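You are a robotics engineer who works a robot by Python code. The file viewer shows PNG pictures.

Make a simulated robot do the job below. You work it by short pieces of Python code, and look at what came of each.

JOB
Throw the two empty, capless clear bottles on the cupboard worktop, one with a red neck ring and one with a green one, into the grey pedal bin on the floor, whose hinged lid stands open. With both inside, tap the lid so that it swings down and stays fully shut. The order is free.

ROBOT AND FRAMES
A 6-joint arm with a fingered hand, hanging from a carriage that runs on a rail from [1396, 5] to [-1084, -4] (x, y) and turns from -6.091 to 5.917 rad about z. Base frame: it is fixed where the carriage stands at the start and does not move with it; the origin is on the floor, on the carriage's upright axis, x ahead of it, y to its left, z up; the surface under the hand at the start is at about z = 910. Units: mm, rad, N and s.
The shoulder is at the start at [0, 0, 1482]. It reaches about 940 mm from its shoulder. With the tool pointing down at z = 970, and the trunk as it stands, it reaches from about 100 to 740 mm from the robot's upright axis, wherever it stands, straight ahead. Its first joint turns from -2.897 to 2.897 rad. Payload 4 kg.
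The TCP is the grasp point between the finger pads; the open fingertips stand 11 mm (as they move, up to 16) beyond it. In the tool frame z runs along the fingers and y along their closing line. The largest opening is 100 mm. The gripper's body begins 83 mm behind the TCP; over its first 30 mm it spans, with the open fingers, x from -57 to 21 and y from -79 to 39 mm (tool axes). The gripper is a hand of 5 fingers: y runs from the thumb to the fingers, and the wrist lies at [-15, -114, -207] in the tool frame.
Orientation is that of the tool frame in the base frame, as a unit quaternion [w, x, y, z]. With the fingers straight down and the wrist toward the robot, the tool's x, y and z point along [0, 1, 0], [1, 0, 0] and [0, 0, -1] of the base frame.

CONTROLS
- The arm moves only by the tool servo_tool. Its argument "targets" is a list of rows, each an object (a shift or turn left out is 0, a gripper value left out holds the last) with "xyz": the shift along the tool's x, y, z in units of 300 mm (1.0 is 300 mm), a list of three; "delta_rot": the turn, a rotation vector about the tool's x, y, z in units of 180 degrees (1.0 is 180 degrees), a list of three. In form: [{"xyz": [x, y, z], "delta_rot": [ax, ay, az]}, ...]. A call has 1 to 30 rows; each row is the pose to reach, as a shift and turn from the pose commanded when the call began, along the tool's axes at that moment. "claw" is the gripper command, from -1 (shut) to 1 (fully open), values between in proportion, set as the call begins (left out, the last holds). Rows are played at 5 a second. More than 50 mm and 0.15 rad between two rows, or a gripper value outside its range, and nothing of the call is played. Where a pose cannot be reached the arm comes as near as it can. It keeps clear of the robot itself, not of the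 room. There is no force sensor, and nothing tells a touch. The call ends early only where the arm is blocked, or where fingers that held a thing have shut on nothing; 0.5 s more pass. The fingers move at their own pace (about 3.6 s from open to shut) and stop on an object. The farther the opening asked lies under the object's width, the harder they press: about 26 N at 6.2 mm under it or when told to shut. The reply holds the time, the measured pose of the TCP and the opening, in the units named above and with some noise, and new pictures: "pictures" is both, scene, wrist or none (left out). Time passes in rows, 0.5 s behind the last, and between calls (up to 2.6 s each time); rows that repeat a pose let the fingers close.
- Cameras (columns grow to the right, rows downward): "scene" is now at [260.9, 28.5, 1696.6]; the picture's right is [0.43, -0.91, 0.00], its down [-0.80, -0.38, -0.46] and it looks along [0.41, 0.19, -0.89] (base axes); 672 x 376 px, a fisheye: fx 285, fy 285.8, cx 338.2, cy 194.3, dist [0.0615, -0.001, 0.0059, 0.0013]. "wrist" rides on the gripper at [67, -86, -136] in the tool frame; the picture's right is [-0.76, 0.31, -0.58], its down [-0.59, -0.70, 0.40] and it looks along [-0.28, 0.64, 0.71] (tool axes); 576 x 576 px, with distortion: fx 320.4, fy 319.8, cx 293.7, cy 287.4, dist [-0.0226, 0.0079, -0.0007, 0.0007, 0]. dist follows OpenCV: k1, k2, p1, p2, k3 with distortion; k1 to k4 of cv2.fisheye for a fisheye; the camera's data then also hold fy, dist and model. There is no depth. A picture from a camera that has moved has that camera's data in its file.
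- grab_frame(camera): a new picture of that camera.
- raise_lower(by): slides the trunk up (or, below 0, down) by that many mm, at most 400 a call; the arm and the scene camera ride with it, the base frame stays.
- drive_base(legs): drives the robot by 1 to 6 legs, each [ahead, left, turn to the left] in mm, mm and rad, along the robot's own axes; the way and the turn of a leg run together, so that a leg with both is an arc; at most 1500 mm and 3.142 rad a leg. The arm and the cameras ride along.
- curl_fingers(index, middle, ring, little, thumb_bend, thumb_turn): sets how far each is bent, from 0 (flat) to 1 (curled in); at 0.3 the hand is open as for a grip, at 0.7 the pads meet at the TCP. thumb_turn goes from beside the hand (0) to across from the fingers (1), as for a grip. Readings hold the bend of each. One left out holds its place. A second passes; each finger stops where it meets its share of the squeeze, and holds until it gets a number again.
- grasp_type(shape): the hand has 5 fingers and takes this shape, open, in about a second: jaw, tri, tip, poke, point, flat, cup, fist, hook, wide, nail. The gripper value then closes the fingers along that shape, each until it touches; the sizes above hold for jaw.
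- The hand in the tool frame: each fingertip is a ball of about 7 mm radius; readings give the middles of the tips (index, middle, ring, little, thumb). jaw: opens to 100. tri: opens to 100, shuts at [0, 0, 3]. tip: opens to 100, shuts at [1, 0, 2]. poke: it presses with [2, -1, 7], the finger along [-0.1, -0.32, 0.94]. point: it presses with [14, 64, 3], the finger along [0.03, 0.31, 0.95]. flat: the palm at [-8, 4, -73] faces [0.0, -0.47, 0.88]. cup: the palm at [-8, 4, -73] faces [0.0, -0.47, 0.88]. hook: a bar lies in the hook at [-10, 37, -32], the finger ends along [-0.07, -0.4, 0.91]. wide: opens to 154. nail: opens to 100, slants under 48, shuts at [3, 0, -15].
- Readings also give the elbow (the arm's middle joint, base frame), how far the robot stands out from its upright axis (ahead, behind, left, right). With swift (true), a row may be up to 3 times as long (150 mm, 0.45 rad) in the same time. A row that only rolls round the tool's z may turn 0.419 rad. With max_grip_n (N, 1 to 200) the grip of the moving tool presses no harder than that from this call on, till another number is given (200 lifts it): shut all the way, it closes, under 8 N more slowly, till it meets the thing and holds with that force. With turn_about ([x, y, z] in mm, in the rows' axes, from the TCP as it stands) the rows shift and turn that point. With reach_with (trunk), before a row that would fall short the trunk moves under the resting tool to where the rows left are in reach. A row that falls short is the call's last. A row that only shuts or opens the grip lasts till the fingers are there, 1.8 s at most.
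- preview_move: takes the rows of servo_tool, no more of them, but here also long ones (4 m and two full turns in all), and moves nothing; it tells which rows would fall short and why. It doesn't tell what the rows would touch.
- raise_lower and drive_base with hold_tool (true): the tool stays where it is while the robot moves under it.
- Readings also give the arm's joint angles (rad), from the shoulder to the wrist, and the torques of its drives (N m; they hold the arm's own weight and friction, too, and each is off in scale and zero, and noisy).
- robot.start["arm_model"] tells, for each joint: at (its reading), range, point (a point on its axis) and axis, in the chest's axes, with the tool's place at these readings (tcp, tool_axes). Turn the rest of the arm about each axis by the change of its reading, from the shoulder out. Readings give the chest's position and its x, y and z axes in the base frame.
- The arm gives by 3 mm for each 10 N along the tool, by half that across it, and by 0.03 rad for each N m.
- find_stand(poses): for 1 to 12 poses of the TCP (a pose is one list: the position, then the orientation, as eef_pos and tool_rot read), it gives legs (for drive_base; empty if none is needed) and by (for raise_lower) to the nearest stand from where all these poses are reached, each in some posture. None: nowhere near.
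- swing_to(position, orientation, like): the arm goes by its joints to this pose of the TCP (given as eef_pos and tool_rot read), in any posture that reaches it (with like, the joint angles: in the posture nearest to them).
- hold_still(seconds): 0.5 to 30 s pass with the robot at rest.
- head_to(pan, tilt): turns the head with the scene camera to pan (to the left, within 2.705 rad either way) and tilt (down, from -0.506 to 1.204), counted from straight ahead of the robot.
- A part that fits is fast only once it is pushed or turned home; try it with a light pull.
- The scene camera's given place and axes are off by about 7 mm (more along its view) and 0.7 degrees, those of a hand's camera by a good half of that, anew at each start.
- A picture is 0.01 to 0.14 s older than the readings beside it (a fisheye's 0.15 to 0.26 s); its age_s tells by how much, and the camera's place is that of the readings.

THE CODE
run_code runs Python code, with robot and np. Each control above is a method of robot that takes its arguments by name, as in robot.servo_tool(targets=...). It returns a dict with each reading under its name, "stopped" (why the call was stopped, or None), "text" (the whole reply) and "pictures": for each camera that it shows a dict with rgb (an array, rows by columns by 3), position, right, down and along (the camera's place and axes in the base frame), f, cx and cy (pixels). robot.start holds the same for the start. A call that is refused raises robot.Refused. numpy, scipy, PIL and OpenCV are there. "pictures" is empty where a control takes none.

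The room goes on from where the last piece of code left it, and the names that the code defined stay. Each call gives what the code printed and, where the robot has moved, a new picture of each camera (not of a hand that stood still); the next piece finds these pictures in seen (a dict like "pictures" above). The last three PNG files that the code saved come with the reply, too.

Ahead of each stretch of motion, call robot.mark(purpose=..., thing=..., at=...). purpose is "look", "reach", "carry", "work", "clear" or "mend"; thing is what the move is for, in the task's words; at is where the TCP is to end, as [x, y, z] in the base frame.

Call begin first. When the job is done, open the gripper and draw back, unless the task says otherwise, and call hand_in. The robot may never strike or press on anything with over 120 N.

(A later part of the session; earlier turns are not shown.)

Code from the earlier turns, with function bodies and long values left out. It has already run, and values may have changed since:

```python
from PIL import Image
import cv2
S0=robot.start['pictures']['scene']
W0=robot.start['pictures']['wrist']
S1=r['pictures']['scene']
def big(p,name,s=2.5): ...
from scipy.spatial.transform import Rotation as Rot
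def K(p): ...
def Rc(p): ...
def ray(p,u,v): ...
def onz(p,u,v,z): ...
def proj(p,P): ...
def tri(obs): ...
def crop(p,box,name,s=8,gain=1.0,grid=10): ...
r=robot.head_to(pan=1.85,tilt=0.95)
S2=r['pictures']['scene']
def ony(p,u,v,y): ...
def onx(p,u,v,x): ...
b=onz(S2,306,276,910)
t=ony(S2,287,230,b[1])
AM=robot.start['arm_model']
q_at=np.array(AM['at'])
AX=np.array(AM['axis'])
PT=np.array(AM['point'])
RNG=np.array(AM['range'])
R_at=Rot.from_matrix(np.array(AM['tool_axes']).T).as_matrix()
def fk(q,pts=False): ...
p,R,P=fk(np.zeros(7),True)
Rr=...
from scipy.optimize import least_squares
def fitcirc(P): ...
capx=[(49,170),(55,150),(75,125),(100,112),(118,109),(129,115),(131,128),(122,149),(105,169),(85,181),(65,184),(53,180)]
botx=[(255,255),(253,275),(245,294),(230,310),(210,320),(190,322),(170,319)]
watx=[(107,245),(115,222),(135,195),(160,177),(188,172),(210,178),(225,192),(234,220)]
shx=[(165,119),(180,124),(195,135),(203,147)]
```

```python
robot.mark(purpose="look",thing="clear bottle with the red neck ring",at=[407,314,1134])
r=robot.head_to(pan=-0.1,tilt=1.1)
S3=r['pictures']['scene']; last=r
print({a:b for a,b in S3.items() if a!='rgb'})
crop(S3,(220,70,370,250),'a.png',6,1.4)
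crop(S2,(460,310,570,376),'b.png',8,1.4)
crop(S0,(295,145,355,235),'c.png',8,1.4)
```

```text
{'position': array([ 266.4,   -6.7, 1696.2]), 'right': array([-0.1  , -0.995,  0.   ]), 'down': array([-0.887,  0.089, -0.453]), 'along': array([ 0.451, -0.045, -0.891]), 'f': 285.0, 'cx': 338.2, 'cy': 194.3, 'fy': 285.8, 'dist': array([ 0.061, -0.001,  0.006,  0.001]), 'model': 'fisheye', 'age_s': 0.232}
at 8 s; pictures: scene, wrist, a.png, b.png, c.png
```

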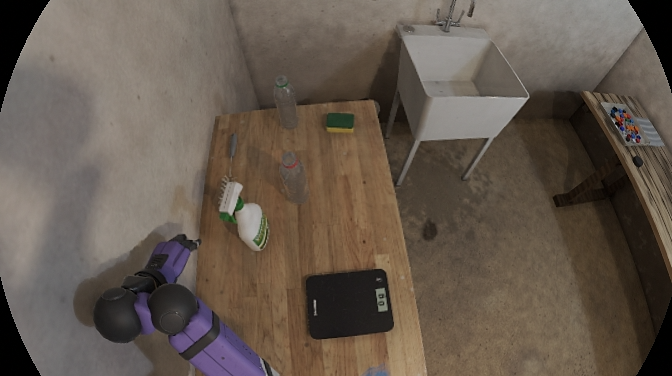

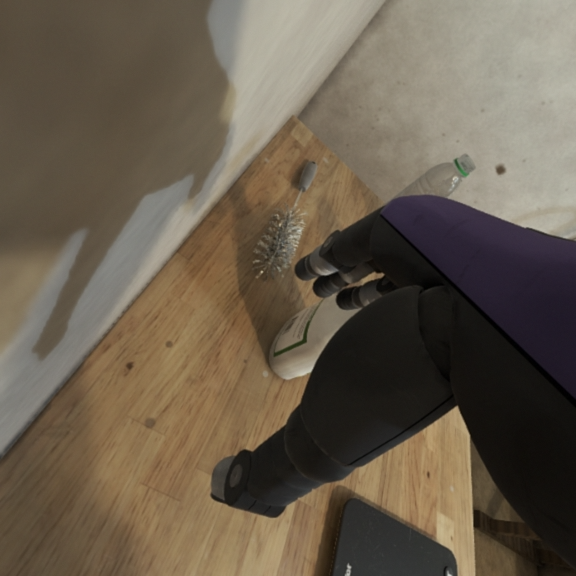

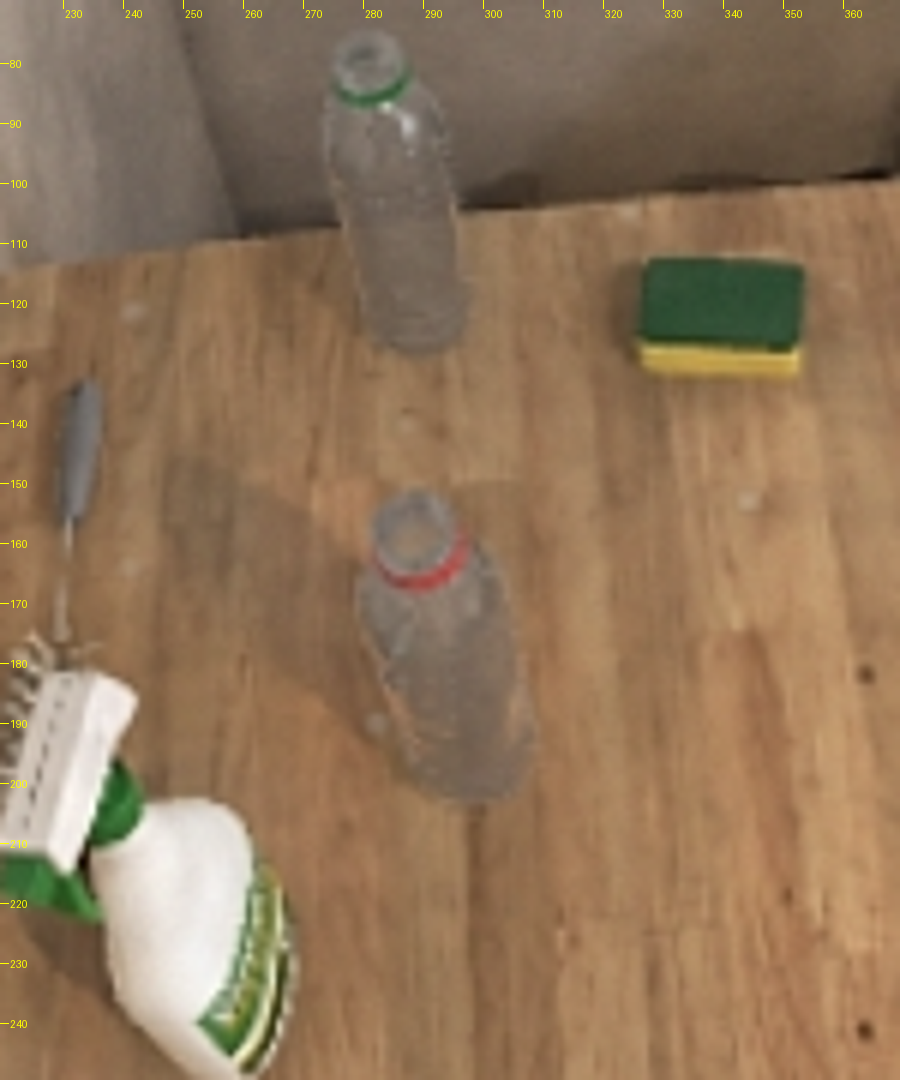

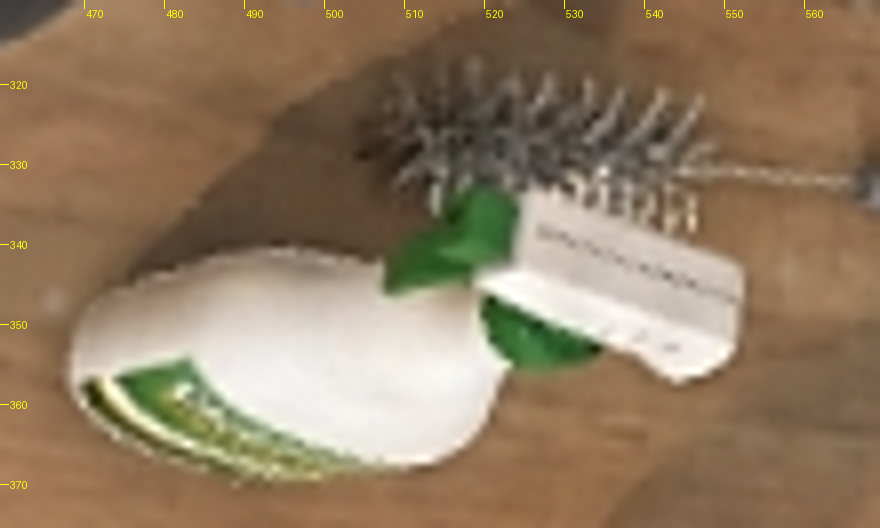

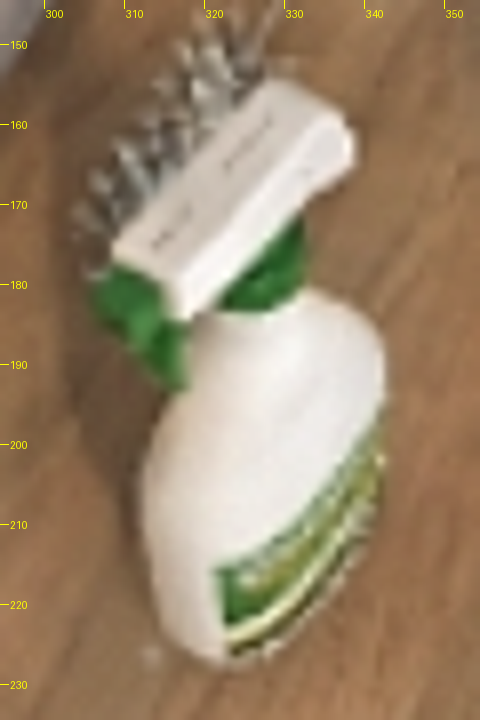

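```python
print('nozzle',tri([(S0,309,175.5),(S2,525,333)]),'rear',tri([(S0,329,154.5),(S2,552,342)]),'trig',tri([(S0,317,193),(S2,508,346),(S3,236,222.5)]))
print('red base',onz(S3,298,193,910),'green base',onz(S3,288.3,121.5,910))
print('rings',onz(S3,289.5,160.3,1105),onz(S3,281.5,82,1105),onz(S0,391,163,1105),onz(S0,414.5,88.3,1105))
def ortho(p,x0,x1,y0,y1,z,res=2.):
    xs=np.arange(x0,x1,res);ys=np.arange(y1,y0,-res);X,Y=np.meshgrid(xs,ys)
    P=np.c_[X.ravel(),Y.ravel(),np.full(X.size,z)]
    uv=proj(p,P).astype(np.float32)
    bad=((P-p['position'])@np.array(p['along']))/np.linalg.norm(P-p['position'],axis=1)<0.35
    uv[bad]=-10
    return cv2.remap(p['rgb'],uv[:,0].reshape(X.shape),uv[:,1].reshape(X.shape),cv2.INTER_CUBIC)
ims=[ortho(p,200,1100,-260,440,910,1.5) for p in (S0,S3,S2,W0)]
Image.fromarray(np.clip(np.vstack([np.hstack(ims[:2]),np.hstack(ims[2:])])*1.3,0,255).astype(np.uint8)).save('a.png')
def Rq(q): return Rot.from_quat([q[1],q[2],q[3],q[0]]).as_matrix()
def qR(R): q=Rot.from_matrix(R).as_quat(); return [float(q[3]),float(q[0]),float(q[1]),float(q[2])]
def tips(r): return np.array(r['eef_pos'])+np.array(r['fingertips'])@Rq(r['tool_rot']).T
print(proj(W0,tips(robot.start)),proj(S0,tips(robot.start)),proj(S3,tips(robot.start)),proj(S2,tips(robot.start)))
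im=W0['rgb'].copy()
im=cv2.resize(im,None,fx=3,fy=3,interpolation=cv2.INTER_CUBIC)
for (u,v),T in zip(proj(W0,tips(robot.start)),tips(robot.start)):
    cv2.circle(im,(int(u*3+1),int(v*3+1)),int(3*7*320/((T-W0['position'])@W0['along'])),(255,0,0),1)
Image.fromarray(im[650:1600,550:1300]).save('b.png')
```

```text
nozzle (array([ 516.767,  217.568, 1180.144]), [0.8, 0.8]) rear (array([ 593.504,  209.125, 1165.554]), [2.3, 2.3]) trig (array([ 509.545,  198.395, 1125.766]), [0.4, 1.7, 2.0])
red base [680.863  77.81  910.   ] green base [978.936 105.73  910.   ]
rings [ 672.352   75.423 1105.   ] [ 972.019  100.1   1105.   ] [ 673.172   75.794 1105.   ] [ 972.543  100.743 1105.   ]
[[313.29  276.41 ]
 [328.834 291.787]
 [351.795 303.946]
 [390.134 310.649]
 [248.229 466.047]] [[260.163 188.176]
 [267.429 190.941]
 [273.18  192.825]
 [276.074 192.607]
 [236.447 231.372]] [[182.458 244.261]
 [190.287 243.297]
 [196.124 242.302]
 [198.041 240.84 ]
 [181.734 295.403]] [[492.46  287.656]
 [492.38  295.833]
 [493.004 302.605]
 [495.397 306.469]
 [444.685 281.075]]
at 8 s; pictures: a.png, b.png
```

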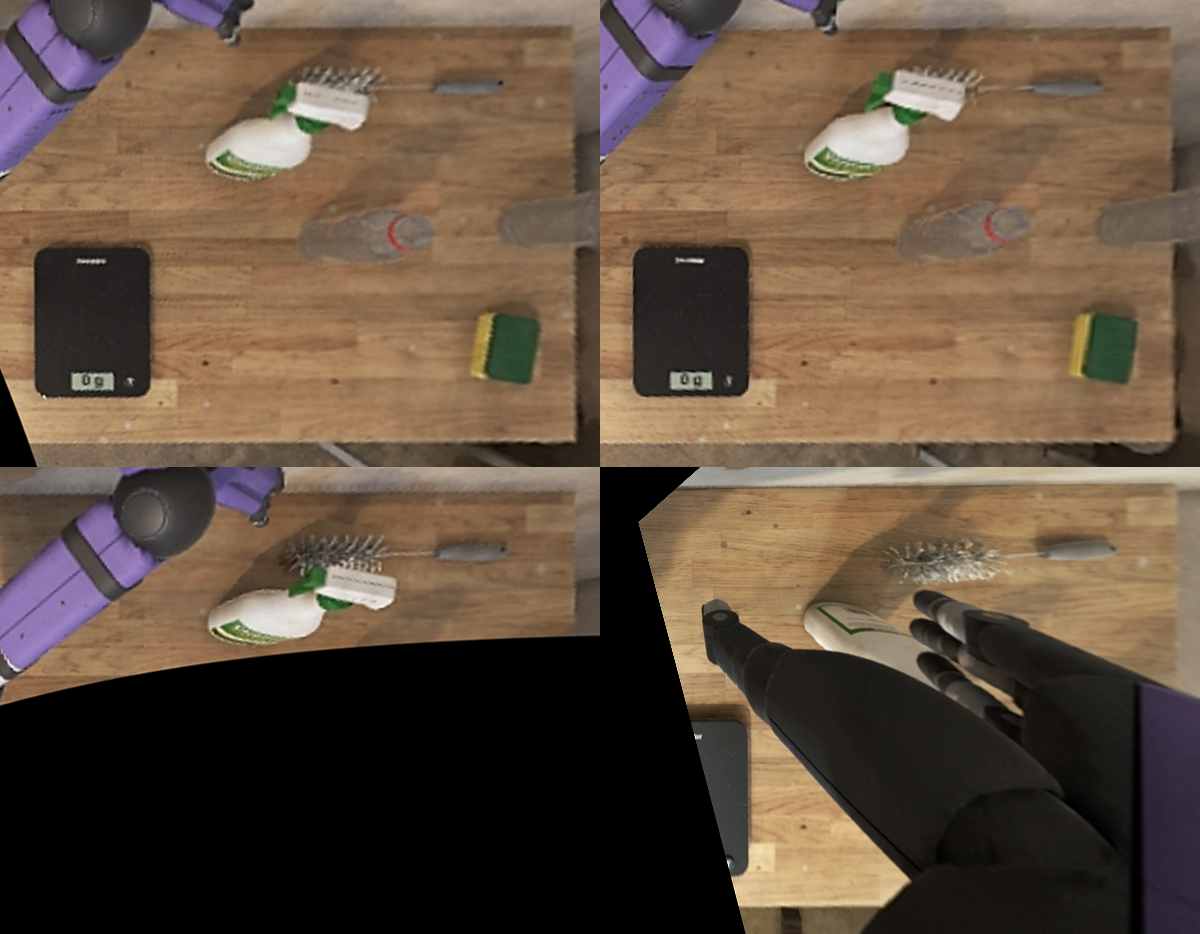

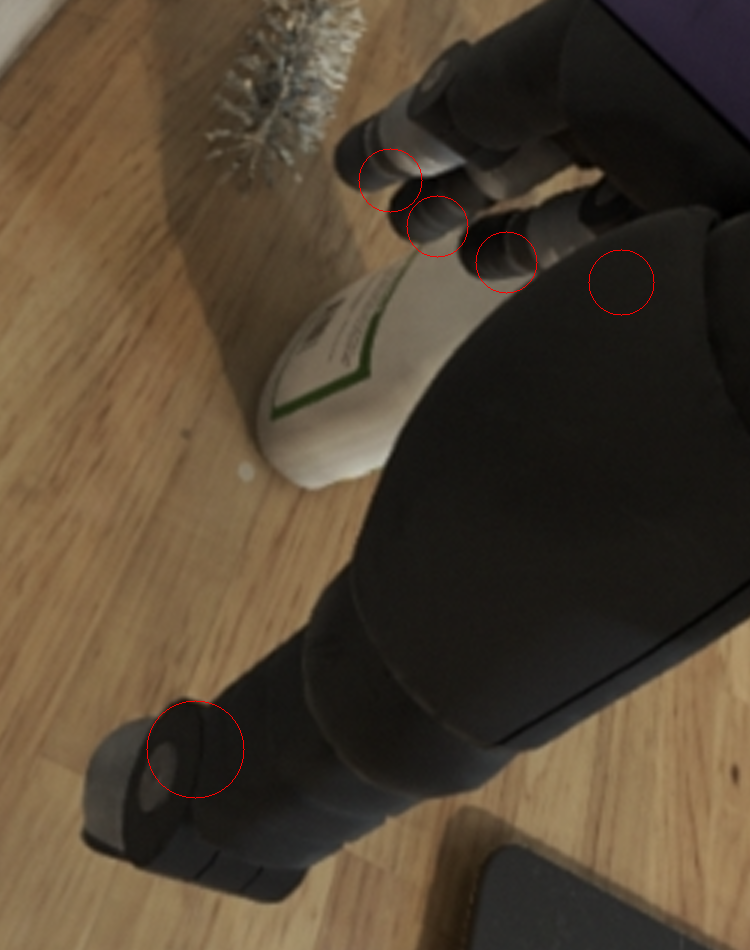

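```python
from scipy.interpolate import CubicSpline, PchipInterpolator
from scipy.spatial.transform import RotationSpline
IDX=[0,1,3,4,5,6]
def Rz(a): return Rot.from_rotvec([0,0,a]).as_matrix()
def Ry(a): return Rot.from_rotvec([0,a,0]).as_matrix()
def Rx(a): return Rot.from_rotvec([a,0,0]).as_matrix()
DOWN=np.array([[0,1,0],[1,0,0],[0,0,-1.]]).T
def ori(yaw=0,pitch=0,roll=0): return Rz(np.radians(yaw))@Ry(-np.radians(pitch))@Rx(np.radians(roll))@DOWN
def ik(p,R,q0,chest,head):
    H=Rz(head);pl=H.T@(np.array(p)-chest);Rl=H.T@R
    def f(x):
        q=np.zeros(7);q[IDX]=x;a,B=fk(q)
        return np.r_[(a-pl)/100,Rot.from_matrix(B.T@Rl).as_rotvec()*2]
    lo=RNG[IDX,0]-.006;hi=RNG[IDX,1]+.006
    s=least_squares(f,np.clip(np.array(q0)[IDX],lo+1e-4,hi-1e-4),bounds=(lo,hi))
    q=np.zeros(7);q[IDX]=s.x;return q,np.linalg.norm(s.fun)*100
def pose(r=None):
    r=r or last; return np.array(r['eef_pos'],float),Rq(r['tool_rot'])
def path(wps,step=40,astep=.11,start=None,ease=True):
    W=[start or pose()]+[(np.array(p,float),R) for p,R in wps]
    d=[0]
    for (a,A),(b,B) in zip(W,W[1:]): d.append(d[-1]+max(np.linalg.norm(b-a)/step,Rot.from_matrix(A.T@B).magnitude()/astep,1e-3))
    cp=PchipInterpolator(d,[w[0] for w in W]);R0=W[0][1]
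    cr=RotationSpline(d,Rot.from_matrix([w[1] for w in W]))
    n=int(np.ceil(d[-1]))+(1 if ease else 0)
    while True:
        w=np.ones(n)
        if ease and n>2: w[0]=.55;w[-1]=.45
        s=np.cumsum(w)/w.sum()*d[-1]
        P=[(cp(t),cr(min(t,d[-1])).as_matrix()) for t in s]
        Q=[W[0]]+P
        if all(np.linalg.norm(b[0]-a[0])<48 and Rot.from_matrix(a[1].T@b[1]).magnitude()<.143 for a,b in zip(Q,Q[1:])): return P
        n+=1
def rows(P):
    p0,R0=pose()
    return [dict(xyz=[float(v) for v in R0.T@(p-p0)/300],delta_rot=[float(v) for v in Rot.from_matrix(R0.T@R).as_rotvec()/np.pi]) for p,R in P]
HANDPTS=[([6,56,0],10),([-11,57,4],10),([-28,58,0],10),([-43,54,-21],10),([0,-58,3],12),([0,-50,-35],15),([0,-40,-75],22),([5,48,-35],13),([-40,45,-50],13),([0,25,-75],22),([-35,25,-80],22),([-15,-20,-105],40),([-15,-55,-135],38),([67,-86,-136],30),([-15,-85,-170],35)]
def spheres(q,chest,head):
    H=Rz(head);p,R,P=fk(q,True);P=P@H.T+chest;p=H@p+chest;R=H@R
    S=[(P[1],70,'sh'),(P[0],99,'mount')]
    for a,b,r,n in((P[1],P[3],55,'up'),(P[3],P[4],48,'fore'),(P[4],P[5],45,'wr')):
        for t in np.linspace(0,1,7): S.append((a+(b-a)*t,r,n))
    for i,(c,r) in enumerate(HANDPTS): S.append((p+R@np.array(c),r,'h%d'%i))
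    return S
OBS=dict(wall=([-3000,410,0],[2000,900,3000]),endwall=([1700,-3000,0],[2000,900,3000]),counter=([-350,-225,0],[1062,410,912]),spray=([495,172,900],[605,232,1183]),
 green=([943,68,900],[1011,138,1122]),disp=([-300,-30,900],[10,330,1540]),sink=([1120,-1020,0],[1700,-470,920]))
def clear(S,skip=()):
    out={}
    for k,(lo,hi) in OBS.items():
        if k in skip: continue
        m=min((np.linalg.norm(np.maximum(0,np.maximum(np.array(lo)-c,c-np.array(hi))))-r,n) for c,r,n in S)
        if m[0]<120: out[k]=(int(m[0]),m[1])
    return out
def check(P,q=None,chest=None,head=None,skip=(),every=1):
    q=np.array(last['joint angles']) if q is None else q
    chest=np.array(last['chest position']) if chest is None else np.array(chest,float); head=last['robot x, y, heading'][2] if head is None else head
    for i,(p,R) in enumerate(P):
        q,e=ik(p,R,q,chest,head)
        if i%every==0 or i==len(P)-1: print(i,np.round(p),np.round(q[IDX],2),'err %.1f'%e,clear(spheres(q,chest,head),skip))
    return q
P=path([([412,235,1175],ori(0,10)),([480,110,1210],ori(0,12)),([600,78,1205],ori(0,5)),([676,80,1165],ori(0,0))])
q=check(P)
check([(np.array([676,80,1108]),ori())],q)
print(robot.preview_move(targets=rows(P))['text'])
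```

```text
0 [ 408.  296. 1145.] [-0.6   0.38  2.04 -0.99 -2.01  1.43] err 0.4 {'wall': (18, 'h13'), 'spray': (30, 'h3'), 'disp': (-70, 'sh')}
1 [ 409.  263. 1163.] [-0.55  0.33  2.17 -1.01 -2.01  1.39] err 0.0 {'wall': (50, 'h13'), 'spray': (18, 'h2'), 'disp': (-70, 'sh')}
2 [ 413.  230. 1177.] [-0.48  0.29  2.27 -1.03 -1.98  1.33] err 0.0 {'wall': (82, 'h13'), 'spray': (15, 'h1'), 'disp': (-70, 'sh')}
3 [ 422.  194. 1189.] [-0.38  0.26  2.34 -0.97 -1.93  1.2 ] err 0.0 {'wall': (118, 'h13'), 'spray': (11, 'h1'), 'disp': (-70, 'sh')}
4 [ 440.  157. 1200.] [-0.28  0.25  2.37 -0.84 -1.86  1.  ] err 0.0 {'spray': (21, 'h0'), 'disp': (-70, 'sh')}
5 [ 461.  126. 1208.] [-0.19  0.26  2.36 -0.68 -1.81  0.79] err 0.0 {'spray': (44, 'h0'), 'disp': (-70, 'sh')}
6 [ 485.  107. 1210.] [-0.14  0.3   2.29 -0.55 -1.78  0.64] err 0.0 {'spray': (60, 'h0'), 'disp': (-70, 'sh')}
7 [ 518.   93. 1209.] [-0.11  0.37  2.18 -0.46 -1.76  0.53] err 0.0 {'spray': (71, 'h0'), 'disp': (-70, 'sh')}
8 [ 557.   83. 1208.] [-0.08  0.45  2.04 -0.4  -1.72  0.46] err 0.0 {'spray': (78, 'h4'), 'disp': (-70, 'sh')}
9 [ 595.   78. 1205.] [-0.06  0.55  1.87 -0.4  -1.69  0.45] err 0.0 {'spray': (82, 'h4'), 'disp': (-70, 'sh')}
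10 [ 629.   78. 1196.] [-0.05  0.63  1.69 -0.5  -1.64  0.53] err 0.0 {'spray': (82, 'h4'), 'disp': (-70, 'sh')}
11 [ 662.   79. 1176.] [-0.    0.74  1.46 -0.79 -1.54  0.79] err 5.4 {'spray': (82, 'h4'), 'disp': (-70, 'sh')}
12 [ 676.   80. 1165.] [-0.03  0.73  1.41 -0.4  -1.51  0.43] err 10.1 {'spray': (83, 'h4'), 'disp': (-70, 'sh')}
0 [ 676   80 1108] [-0.17  0.67  1.33  0.48 -1.34 -0.33] err 0.0 {'spray': (35, 'h13'), 'disp': (-70, 'sh')}
would fall short: row 12, 13 (row 12: the arm can't take that pose from this posture; short by 13.0 mm and 0.017 rad; another posture of the arm reaches the last pose; with reach_with the robot looks for a place from which the rows are in reach)
fingertips at the last pose, as now bent (base frame): [[731.0, 87.0, 1165.0], [733.0, 70.0, 1161.0], [733.0, 53.0, 1165.0], [729.0, 38.0, 1186.0], [618.0, 81.0, 1162.0]]
at 8 s; pictures: scene, wrist
```

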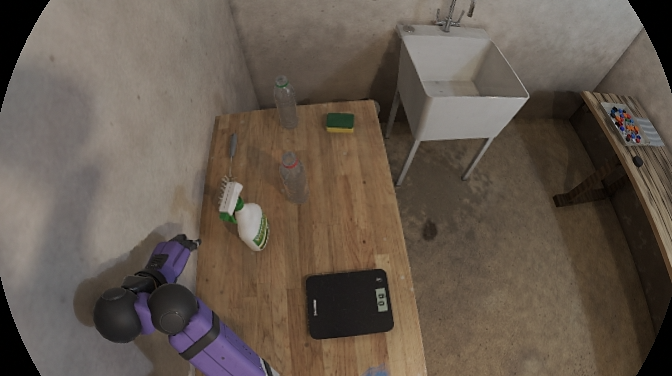

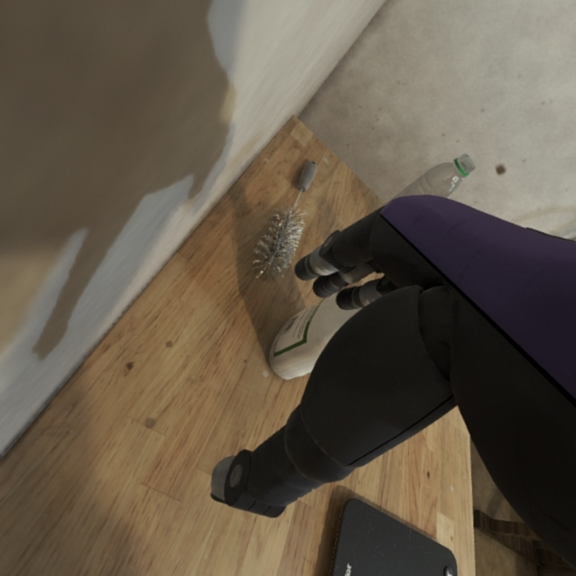

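```python
OBS['disp']=([-300,40,900],[10,330,1200])
def inpl(p,pitch=0,chest=None):
    c=np.array(last['chest position'] if chest is None else chest,float);d=np.array(p,float)-c
    return np.array(p,float),ori(np.degrees(np.arctan2(d[1],d[0])-np.arcsin(15/np.hypot(d[0],d[1]))),pitch)
P=path([([402,235,1170],ori(3,12)),([425,125,1195],ori(6,12)),inpl([520,82,1200],10),inpl([600,80,1195],7),inpl([676,80,1155],0)])
q=check(P)
check([inpl([676,80,1108])],q)
print(robot.preview_move(targets=rows(P))['text'])
```

```text
0 [ 404.  295. 1145.] [-0.61  0.37  2.06 -1.01 -2.01  1.44] err 0.0 {'wall': (20, 'h13'), 'spray': (32, 'h3'), 'disp': (45, 'up')}
1 [ 402.  259. 1161.] [-0.54  0.3   2.21 -1.08 -1.98  1.41] err 0.0 {'wall': (58, 'h13'), 'spray': (24, 'h2'), 'disp': (33, 'up')}
2 [ 402.  222. 1174.] [-0.45  0.23  2.34 -1.08 -1.91  1.31] err 0.0 {'wall': (97, 'h13'), 'spray': (24, 'h2'), 'disp': (22, 'up')}
3 [ 408.  180. 1184.] [-0.33  0.17  2.43 -0.9  -1.82  1.05] err 0.0 {'spray': (22, 'h1'), 'disp': (13, 'up')}
4 [ 418.  141. 1192.] [-0.24  0.14  2.46 -0.6  -1.77  0.69] err 0.0 {'spray': (27, 'h0'), 'disp': (8, 'up')}
5 [ 433.  116. 1196.] [-0.19  0.15  2.44 -0.35 -1.75  0.4 ] err 0.0 {'spray': (41, 'h0'), 'disp': (13, 'up')}
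6 [ 468.   95. 1199.] [-0.15  0.22  2.35 -0.14 -1.73  0.16] err 0.0 {'spray': (59, 'h0'), 'disp': (29, 'up')}
7 [ 511.   83. 1200.] [-0.12  0.3   2.21 -0.01 -1.69  0.01] err 0.0 {'spray': (70, 'h0'), 'disp': (49, 'up')}
8 [ 550.   81. 1199.] [-0.11  0.39  2.07  0.01 -1.66 -0.01] err 0.0 {'spray': (72, 'h0'), 'disp': (70, 'up')}
9 [ 590.   80. 1196.] [-0.1   0.48  1.91  0.   -1.62 -0.  ] err 0.0 {'spray': (81, 'h0'), 'disp': (92, 'up')}
10 [ 627.   80. 1187.] [-0.1   0.57  1.73 -0.   -1.58  0.  ] err 0.0 {'spray': (85, 'h4'), 'disp': (115, 'up')}
11 [ 661.   80. 1167.] [-0.09  0.66  1.52  0.   -1.51 -0.  ] err 0.0 {'spray': (83, 'h5')}
12 [ 676.   80. 1155.] [-0.09  0.7   1.42 -0.   -1.47  0.  ] err 0.0 {'spray': (83, 'h13')}
0 [ 676.   80. 1108.] [-0.09  0.65  1.36 -0.   -1.36 -0.  ] err 0.0 {'spray': (39, 'h13')}
every row is in reach
fingertips at the last pose, as now bent (base frame): [[730.0, 92.0, 1155.0], [733.0, 75.0, 1151.0], [735.0, 58.0, 1155.0], [732.0, 43.0, 1176.0], [618.0, 75.0, 1152.0]]
at 8 s; pictures: scene, wrist
```

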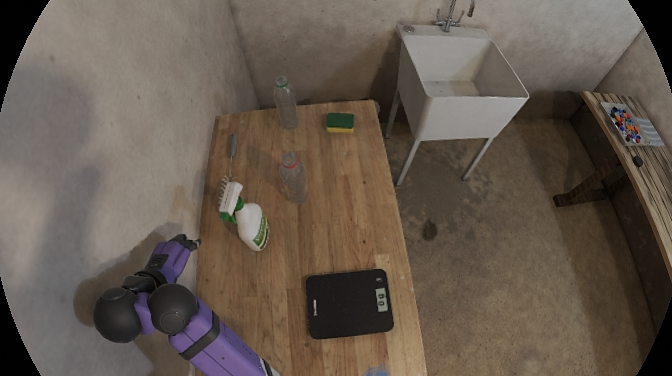

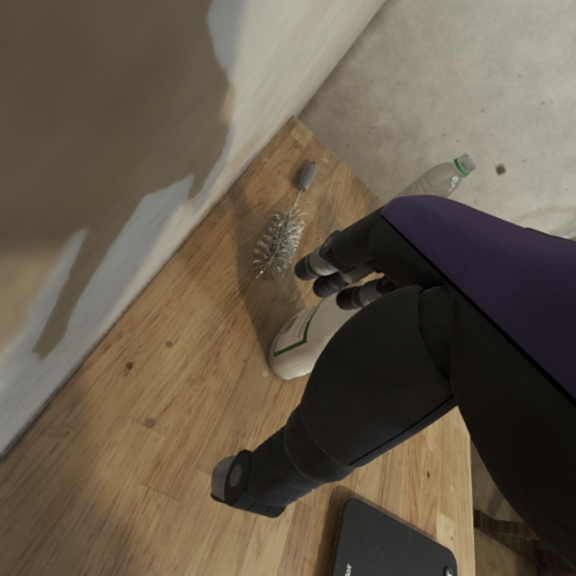

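```python
P=path([([430,265,1195],ori(6,20)),([475,165,1228],ori(9,20)),inpl([545,95,1222],14),inpl([615,81,1200],8),inpl([676,80,1155],0)])
q=check(P)
print(robot.preview_move(targets=rows(P))['text'])
```

```text
0 [ 409.  311. 1146.] [-0.63  0.4   2.01 -1.05 -2.01  1.5 ] err 0.0 {'wall': (4, 'h13'), 'spray': (39, 'h3'), 'disp': (52, 'up')}
1 [ 414.  299. 1165.] [-0.6   0.39  2.09 -1.19 -2.    1.56] err 0.0 {'wall': (20, 'h13'), 'spray': (31, 'h3'), 'disp': (50, 'up')}
2 [ 422.  283. 1182.] [-0.56  0.37  2.17 -1.33 -1.96  1.62] err 0.0 {'wall': (40, 'h13'), 'spray': (24, 'h2'), 'disp': (48, 'up')}
3 [ 431.  263. 1196.] [-0.5   0.35  2.23 -1.41 -1.9   1.62] err 0.0 {'wall': (63, 'h13'), 'spray': (25, 'h2'), 'disp': (48, 'up')}
4 [ 443.  234. 1211.] [-0.4   0.33  2.31 -1.33 -1.81  1.47] err 0.0 {'wall': (96, 'h13'), 'spray': (35, 'h1'), 'disp': (47, 'up')}
5 [ 458.  196. 1223.] [-0.28  0.3   2.35 -1.07 -1.7   1.14] err 0.0 {'spray': (47, 'h1'), 'disp': (43, 'up')}
6 [ 477.  162. 1228.] [-0.21  0.27  2.35 -0.7  -1.65  0.73] err 0.0 {'spray': (51, 'h1'), 'disp': (39, 'up')}
7 [ 501.  130. 1227.] [-0.18  0.28  2.29 -0.34 -1.62  0.35] err 0.0 {'spray': (56, 'h0'), 'disp': (43, 'up')}
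8 [ 529.  103. 1224.] [-0.15  0.34  2.2  -0.06 -1.63  0.06] err 0.0 {'spray': (68, 'h0'), 'disp': (56, 'up')}
9 [ 562.   90. 1219.] [-0.13  0.42  2.08  0.02 -1.62 -0.02] err 0.0 {'spray': (74, 'h0'), 'disp': (75, 'up')}
10 [ 599.   82. 1207.] [-0.11  0.5   1.91  0.02 -1.59 -0.02] err 0.0 {'spray': (84, 'h4'), 'disp': (96, 'up')}
11 [ 632.   81. 1191.] [-0.1   0.58  1.73 -0.01 -1.56  0.01] err 0.0 {'spray': (85, 'h4'), 'disp': (116, 'up')}
12 [ 663.   80. 1167.] [-0.09  0.66  1.52  0.   -1.51 -0.  ] err 0.0 {'spray': (83, 'h5')}
13 [ 676.   80. 1155.] [-0.09  0.7   1.42 -0.   -1.47  0.  ] err 0.0 {'spray': (83, 'h13')}
every row is in reach
fingertips at the last pose, as now bent (base frame): [[730.0, 92.0, 1155.0], [733.0, 75.0, 1151.0], [735.0, 58.0, 1155.0], [732.0, 43.0, 1176.0], [618.0, 75.0, 1152.0]]
at 8 s; pictures: scene, wrist
```

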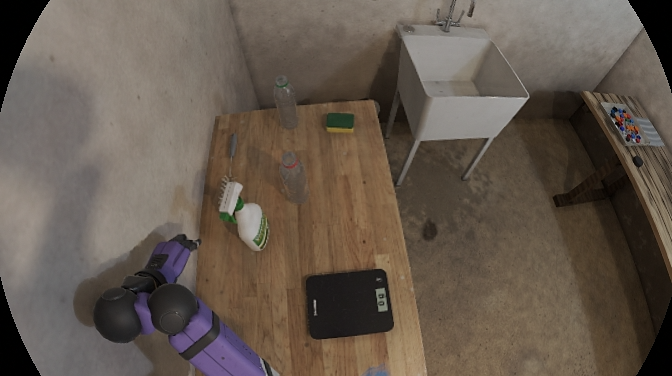

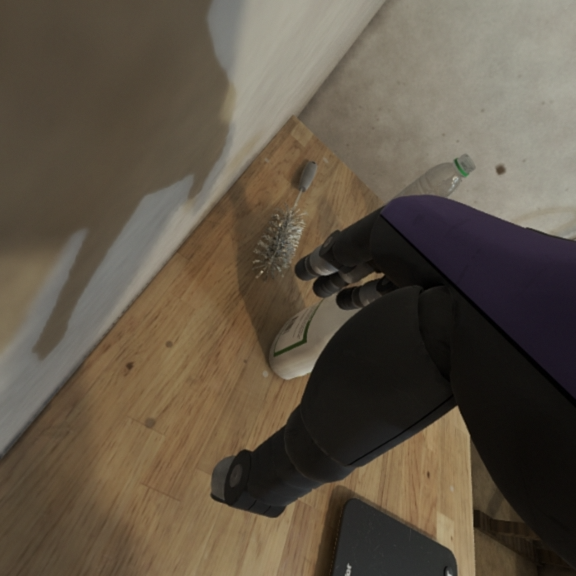

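```python
P=path([([418,260,1188],ori(10,17)),([472,162,1225],ori(12,18)),inpl([545,97,1222],14),inpl([615,81,1200],8),inpl([676,80,1155],0)])
q=check(P)
pv=robot.preview_move(targets=rows(P))['text'];print(pv)
def show(r):
    print('stopped',r['stopped'],*['%s=%s'%(k,r[k]) for k in ('clock','eef_pos','tool_rot','grip_width','bend','fingertips','joint angles','robot x, y, heading','chest position','elbow','stands out')],sep='\n ')
def go(P,**kw):
    global last
    last=robot.servo_tool(targets=rows(P),**kw); show(last); return last
if pv.startswith('every'):
    robot.mark(purpose="reach",thing="clear bottle with the red neck ring",at=[676,80,1108])
    last=robot.grasp_type(shape='tri')
    go(P,claw=0.5,max_grip_n=10)
```

```text
0 [ 408.  308. 1144.] [-0.62  0.39  2.02 -1.03 -2.    1.46] err 0.0 {'wall': (8, 'h13'), 'spray': (38, 'h3'), 'disp': (50, 'up')}
1 [ 410.  294. 1162.] [-0.58  0.36  2.12 -1.13 -1.95  1.46] err 0.0 {'wall': (29, 'h13'), 'spray': (29, 'h3'), 'disp': (45, 'up')}
2 [ 414.  276. 1177.] [-0.53  0.33  2.22 -1.21 -1.89  1.45] err 0.0 {'wall': (55, 'h13'), 'spray': (22, 'h2'), 'disp': (40, 'up')}
3 [ 420.  254. 1192.] [-0.45  0.29  2.3  -1.22 -1.81  1.37] err 0.0 {'wall': (82, 'h13'), 'spray': (21, 'h2'), 'disp': (36, 'up')}
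4 [ 433.  224. 1207.] [-0.36  0.26  2.36 -1.04 -1.72  1.12] err 0.0 {'wall': (116, 'h13'), 'spray': (29, 'h1'), 'disp': (32, 'up')}
5 [ 453.  189. 1220.] [-0.28  0.24  2.37 -0.7  -1.66  0.73] err 0.0 {'spray': (42, 'h1'), 'disp': (30, 'up')}
6 [ 475.  158. 1225.] [-0.24  0.25  2.35 -0.39 -1.64  0.41] err 0.0 {'spray': (47, 'h1'), 'disp': (33, 'up')}
7 [ 501.  129. 1224.] [-0.2   0.28  2.29 -0.16 -1.63  0.17] err 0.0 {'spray': (53, 'h0'), 'disp': (42, 'up')}
8 [ 531.  104. 1223.] [-0.16  0.34  2.19 -0.02 -1.63  0.02] err 0.0 {'spray': (66, 'h0'), 'disp': (57, 'up')}
9 [ 563.   91. 1219.] [-0.13  0.42  2.07  0.01 -1.62 -0.01] err 0.0 {'spray': (74, 'h0'), 'disp': (76, 'up')}
10 [ 600.   82. 1207.] [-0.11  0.5   1.9   0.01 -1.59 -0.01] err 0.0 {'spray': (84, 'h4'), 'disp': (96, 'up')}
11 [ 633.   81. 1190.] [-0.1   0.58  1.72 -0.01 -1.56  0.01] err 0.0 {'spray': (85, 'h4'), 'disp': (116, 'up')}
12 [ 663.   80. 1167.] [-0.09  0.66  1.52  0.01 -1.51 -0.  ] err 0.0 {'spray': (83, 'h5')}
13 [ 676.   80. 1155.] [-0.09  0.7   1.42 -0.   -1.47  0.  ] err 0.0 {'spray': (83, 'h13')}
every row is in reach
fingertips at the last pose, as now bent (base frame): [[730.0, 92.0, 1155.0], [733.0, 75.0, 1151.0], [735.0, 58.0, 1155.0], [732.0, 43.0, 1176.0], [618.0, 75.0, 1152.0]]
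stopped
 None
 clock=12.6
 eef_pos=[676.5, 82.1, 1153.9]
 tool_rot=[0.0, 0.673, 0.74, 0.001]
 grip_width=72.1
 bend=[0.41, 0.4, 0.93, 0.96, 0.4, 0.99]
 fingertips=[[8.1, 45.5, 3.1], [-8.8, 44.3, 3.7], [-23.0, -16.4, -40.1], [-32.8, -16.5, -48.8], [0.2, -45.7, 3.8]]
 joint angles=[-0.113, 0.7, 0.0, 1.419, 0.11, -1.473, -0.094]
 robot x, y, heading=[-0.6, -0.2, 0.003]
 chest position=[-1.0, 1.1, 1482.1]
 elbow=[267.5, 30.5, 1222.9]
 stands out=[746.0, 94.0, 156.0, 94.0]
at 13 s; pictures: scene, wrist
```

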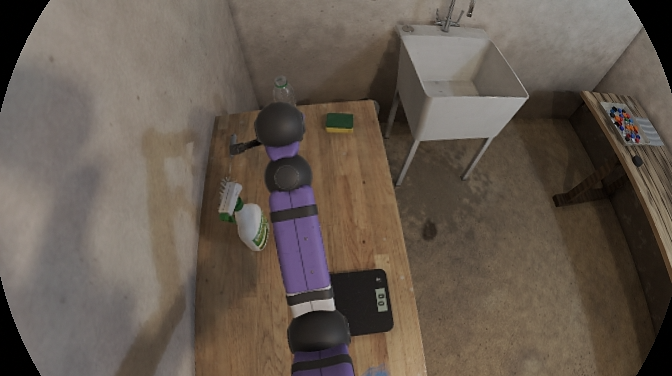

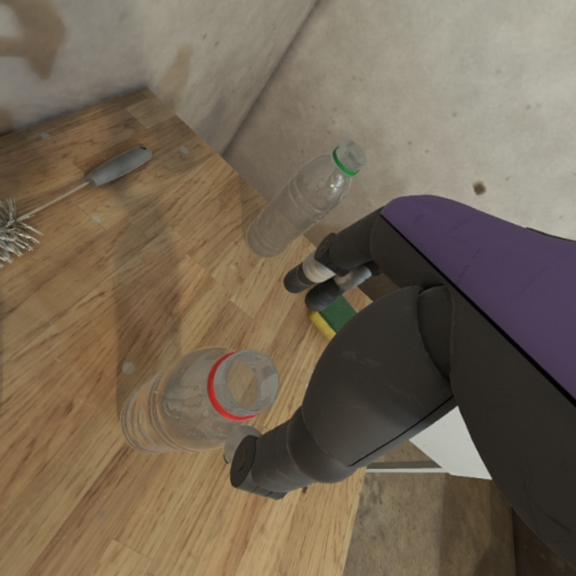

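```python
W1=seen['wrist'];S4=seen['scene']
crop(W1,(110,330,300,470),'a.png',6,1.2)
crop(W1,(235,130,385,270),'b.png',6,1.2)
print(W1['position'])
print('red top',tri([(W1,250,382),(S0,391.7,160),(S3,288.5,157.3)]))
print('green ring',tri([(W1,346,162),(W0,460.5,167)]),tri([(W1,346,162),(S0,414.5,88.3),(S3,281.5,82)]))
print('corner',tri([(W1,146,87),(W0,295,116)]),onz(W1,146,87,910),onz(W0,295,116,910))
print('spot',onz(W1,128,367,910),onz(S3,282,189.5,910),onz(S0,368.5,185,910))
```

```text
[ 583.3  140.9 1290.2]
red top (array([ 669.887,   77.293, 1117.298]), [6.4, 3.4, 3.0])
green ring (array([ 965.826,  109.567, 1111.663]), [1.9, 1.9]) (array([ 980.164,  103.287, 1100.149]), [4.7, 2.2, 2.6])
corner (array([1035.259,  408.168,  923.333]), [0.7, 0.7]) [1050.649  417.074  910.   ] [1064.234  409.563  910.   ]
spot [687.977 138.522 910.   ] [698.379 128.258 910.   ] [698.894 128.146 910.   ]
at 13 s; pictures: a.png, b.png
```

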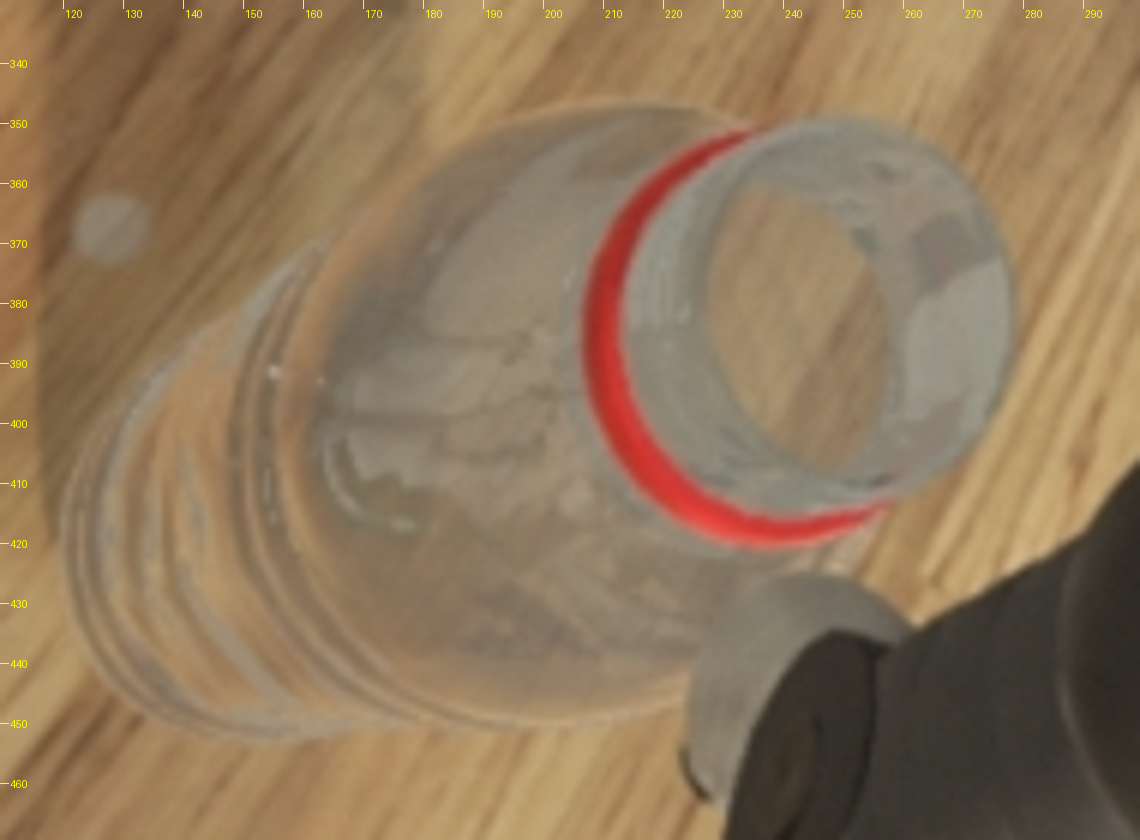

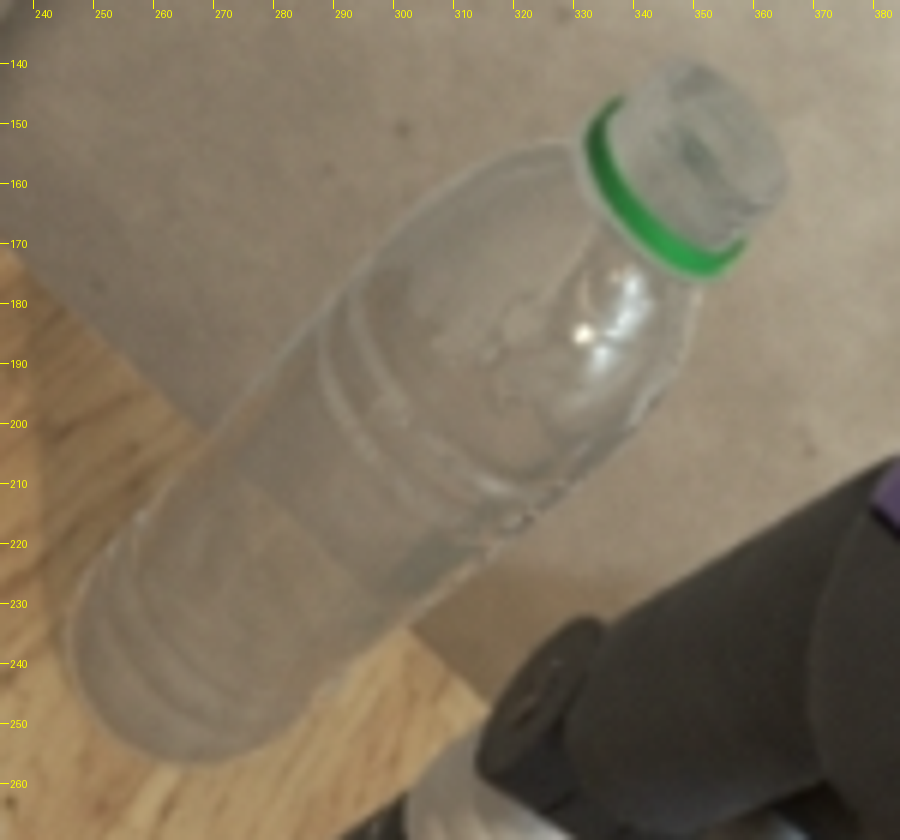

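```python
X0,X1,Y0,Y1,RES=-300,1100,-260,440,1.5
views=dict(S0=S0,S1=S1,S2=S2,S3=S3,W0=W0,W1=W1)
O={k:ortho(p,X0,X1,Y0,Y1,910,RES) for k,p in views.items()}
def woodmask(im):
    f=im.astype(float)+1;m=(f[...,0]/f[...,2]>1.45)&(f[...,0]/f[...,1]>1.15)&(f[...,0]/f[...,1]<1.6)&(f[...,0]>55)
    return cv2.morphologyEx(m.astype(np.uint8),cv2.MORPH_CLOSE,np.ones((9,9)))
def hp(im):
    g=np.log(im.astype(np.float32).mean(2)+5);return cv2.GaussianBlur(g,(0,0),1.6)-cv2.GaussianBlur(g,(0,0),9)
M={k:woodmask(v) for k,v in O.items()};G={k:hp(v) for k,v in O.items()}
matches=[]
h=24;s=16
for a,b in [('W1','W0'),('W1','S3'),('W0','S3'),('W1','S0'),('W0','S0'),('S2','S0'),('S1','S3'),('S2','W0'),('S0','S3')]:
    n=0
    for y in range(h+s,G[a].shape[0]-h-s,24):
        for x in range(h+s,G[a].shape[1]-h-s,24):
            if M[a][y-h:y+h,x-h:x+h].mean()<.985 or M[b][y-h:y+h,x-h:x+h].mean()<.985: continue
            c=cv2.matchTemplate(G[b][y-h-s:y+h+s,x-h-s:x+h+s],G[a][y-h:y+h,x-h:x+h],cv2.TM_CCOEFF_NORMED)
            j,i=np.unravel_index(c.argmax(),c.shape)
            if c.max()<.75 or min(i,j)<3 or max(i,j)>2*s-3: continue
            if c[j,i]-max(c[j,i-3],c[j,i+3])<.04: continue
            di=.5*(c[j,i-1]-c[j,i+1])/(c[j,i-1]-2*c[j,i]+c[j,i+1]);dj=.5*(c[j-1,i]-c[j+1,i])/(c[j-1,i]-2*c[j,i]+c[j+1,i])
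            A=np.array([X0+x*RES,Y1-y*RES,910]);B=A+np.array([(i+di-s)*RES,-(j+dj-s)*RES,0])
            matches.append((a,proj(views[a],A)[0],b,proj(views[b],B)[0]));n+=1
    print(a,b,n)
def corr(p,x):
    e=x[:6] if p['model']=='fisheye' else x[6:12]
    R=Rc(p);R2=R@Rot.from_rotvec(np.radians(e[3:])).as_matrix();q=dict(p)
    q['position']=p['position']+R@e[:3];q['right'],q['down'],q['along']=R2.T;return q
pts3=[[('W1',252,380.5),('S0',391.7,160),('S3',288.5,157.3)],[('W1',345.5,160.5),('W0',460.7,166.5),('S0',414.5,88.3),('S3',281.5,82)],[('W1',354.5,152.3),('W0',469.7,160.3),('S0',415.3,84.8),('S3',281,78.7)]]
loc=lambda k,uv:Rc(views[k]).T@ray(views[k],*uv)[1]
ML=[(a,loc(a,ua),b,loc(b,ub)) for a,ua,b,ub in matches]
sig=np.array([4,4,7,.45,.45,.45,2.5,2.5,4,.27,.27,.27,3])
def res(x):
    V={k:corr(p,x) for k,p in views.items()};RR={k:Rc(p) for k,p in V.items()};z=910+x[12];r=[]
    for a,da,b,db in ML:
        d1=RR[a]@da;d2=RR[b]@db;o1=V[a]['position'];o2=V[b]['position']
        r+=list(((o1+d1*(z-o1[2])/d1[2])-(o2+d2*(z-o2[2])/d2[2]))[:2]/3)
    for ob in pts3:
        X,_=tri([(V[k],u,v) for k,u,v in ob])
        for k,u,v in ob: r+=list((proj(V[k],X)[0]-[u,v])/.7)
    return np.r_[r,x/sig]
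sol=least_squares(res,np.zeros(13),loss='soft_l1');CAL=sol.x
print(CAL,np.sqrt(np.diag(np.linalg.inv(sol.jac.T@sol.jac))),np.median(np.abs(res(np.zeros(13))))*3,np.median(np.abs(sol.fun))*3)
V={k:corr(p,CAL) for k,p in views.items()}
for ob in pts3: print(tri([(V[k],u,v) for k,u,v in ob]))
def overlay(p,r,name,box=(150,200,420,520)):
    im=cv2.resize(p['rgb'],None,fx=3,fy=3,interpolation=cv2.INTER_CUBIC)
    for (u,v),T in zip(proj(p,tips(r)),tips(r)): cv2.circle(im,(int(u*3+1),int(v*3+1)),int(3*7*320/((T-p['position'])@p['along'])),(255,0,0),1)
    Image.fromarray(im[box[1]*3:box[3]*3,box[0]*3:box[2]*3]).save(name)
overlay(V['W1'],last,'a.png')
```

```text
W1 W0 7
W1 S3 24
W0 S3 20
W1 S0 23
W0 S0 18
S2 S0 9
S1 S3 1
S2 W0 6
S0 S3 117
[ 1.037 -0.623  3.969 -0.223 -0.179  0.233  4.643  1.906 13.357 -0.544
  0.19   0.27  -0.466] [1.276 1.724 2.287 0.073 0.092 0.092 1.839 1.492 2.069 0.081 0.128 0.077
 2.512] 2.4641246143291937 0.34810714282502886
(array([ 667.556,   75.826, 1121.087]), [0.3, 0.7, 0.4])
(array([ 963.529,   99.404, 1106.477]), [0.3, 0.1, 1.1, 0.9])
(array([ 960.581,   99.322, 1123.119]), [0.4, 1.7, 1.2, 1.4])
at 13 s; pictures: a.png
```

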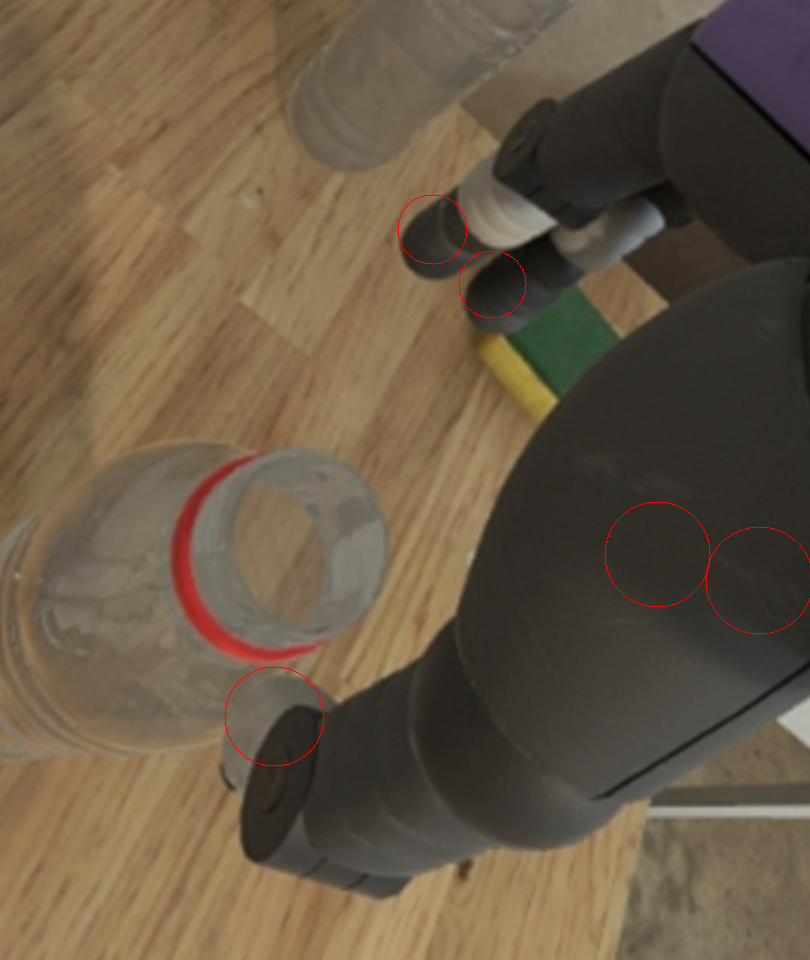

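```python
robot.mark(purpose="reach",thing="clear bottle with the red neck ring",at=[667.5,76.5,1110])
P=[inpl([671,78.5,1140]),inpl([668,76.5,1122]),inpl([667.5,76.5,1110])]
check(P)
go(P,claw=0.15)
W2=corr(last['pictures']['wrist'],CAL)
overlay(W2,last,'a.png');print(proj(W2,[667.6,75.8,1121]))
```

```text
0 [ 671.   78. 1140.] [-0.09  0.67  1.43 -0.   -1.45  0.  ] err 0.0 {'spray': (69, 'h13')}
1 [ 668.   76. 1122.] [-0.09  0.64  1.42 -0.   -1.42 -0.  ] err 0.0 {'spray': (53, 'h13')}
2 [ 668.   76. 1110.] [-0.09  0.63  1.41 -0.   -1.39 -0.  ] err 0.0 {'spray': (42, 'h13')}
stopped
 None
 clock=13.7
 eef_pos=[668.0, 74.2, 1109.6]
 tool_rot=[0.002, 0.676, 0.737, 0.0]
 grip_width=57.0
 bend=[0.48, 0.48, 0.94, 0.96, 0.46, 0.99]
 fingertips=[[9.0, 34.7, 4.1], [-9.2, 34.7, 3.7], [-23.7, -16.8, -41.3], [-32.8, -16.5, -48.8], [-0.3, -36.6, 3.1]]
 joint angles=[-0.099, 0.625, 0.0, 1.412, 0.056, -1.389, -0.047]
 robot x, y, heading=[-0.6, -0.2, 0.003]
 chest position=[-1.0, 1.2, 1482.1]
 elbow=[245.0, 24.3, 1200.1]
 stands out=[733.0, 94.0, 151.0, 94.0]
Traceback (most recent call last):
  File "code16", line 6, in <module>
    W2=corr(last['pictures']['wrist'],CAL)
            ~~~~~~~~~~~~~~~~^^^^^^^^^
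KeyError: 'wrist'
at 14 s; pictures: scene, wrist
```

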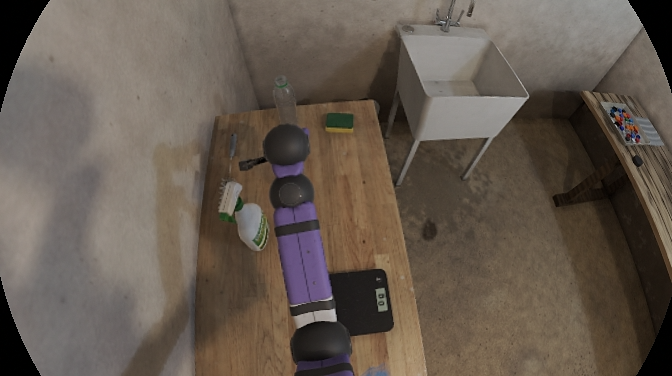

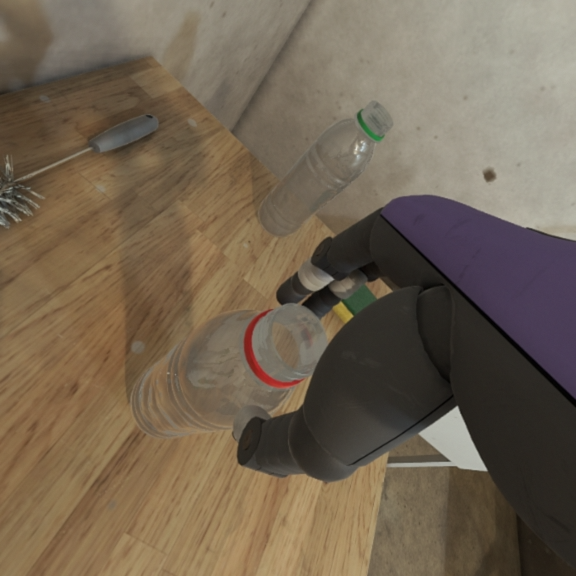

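```python
W2=corr(seen['wrist'],CAL)
def drawc(p,circs,box,name,s=5,gain=1.2):
    im=cv2.resize(np.clip(p['rgb']*float(gain),0,255).astype(np.uint8),None,fx=s,fy=s,interpolation=cv2.INTER_CUBIC)
    t=np.linspace(0,2*np.pi,48)
    for c,r in circs:
        uv=proj(p,np.array(c)+np.c_[r*np.cos(t),r*np.sin(t),0*t])
        for u,v in uv: cv2.circle(im,(int((u+.5)*s),int((v+.5)*s)),1,(0,255,255),-1)
    Image.fromarray(im[box[1]*s:box[3]*s,box[0]*s:box[2]*s]).save(name)
drawc(W2,[([667.6,75.8,1121],17),([667.6,75.8,1106],19.3),([667.6,75.8,915],32)],(120,250,360,480),'a.png',4)
drawc(W2,[([962.5,99.4,1122],17),([962.5,99.4,1106.5],19.3),([962.5,99.4,915],32)],(240,90,410,250),'b.png')
```

```text
at 14 s; pictures: a.png, b.png
```

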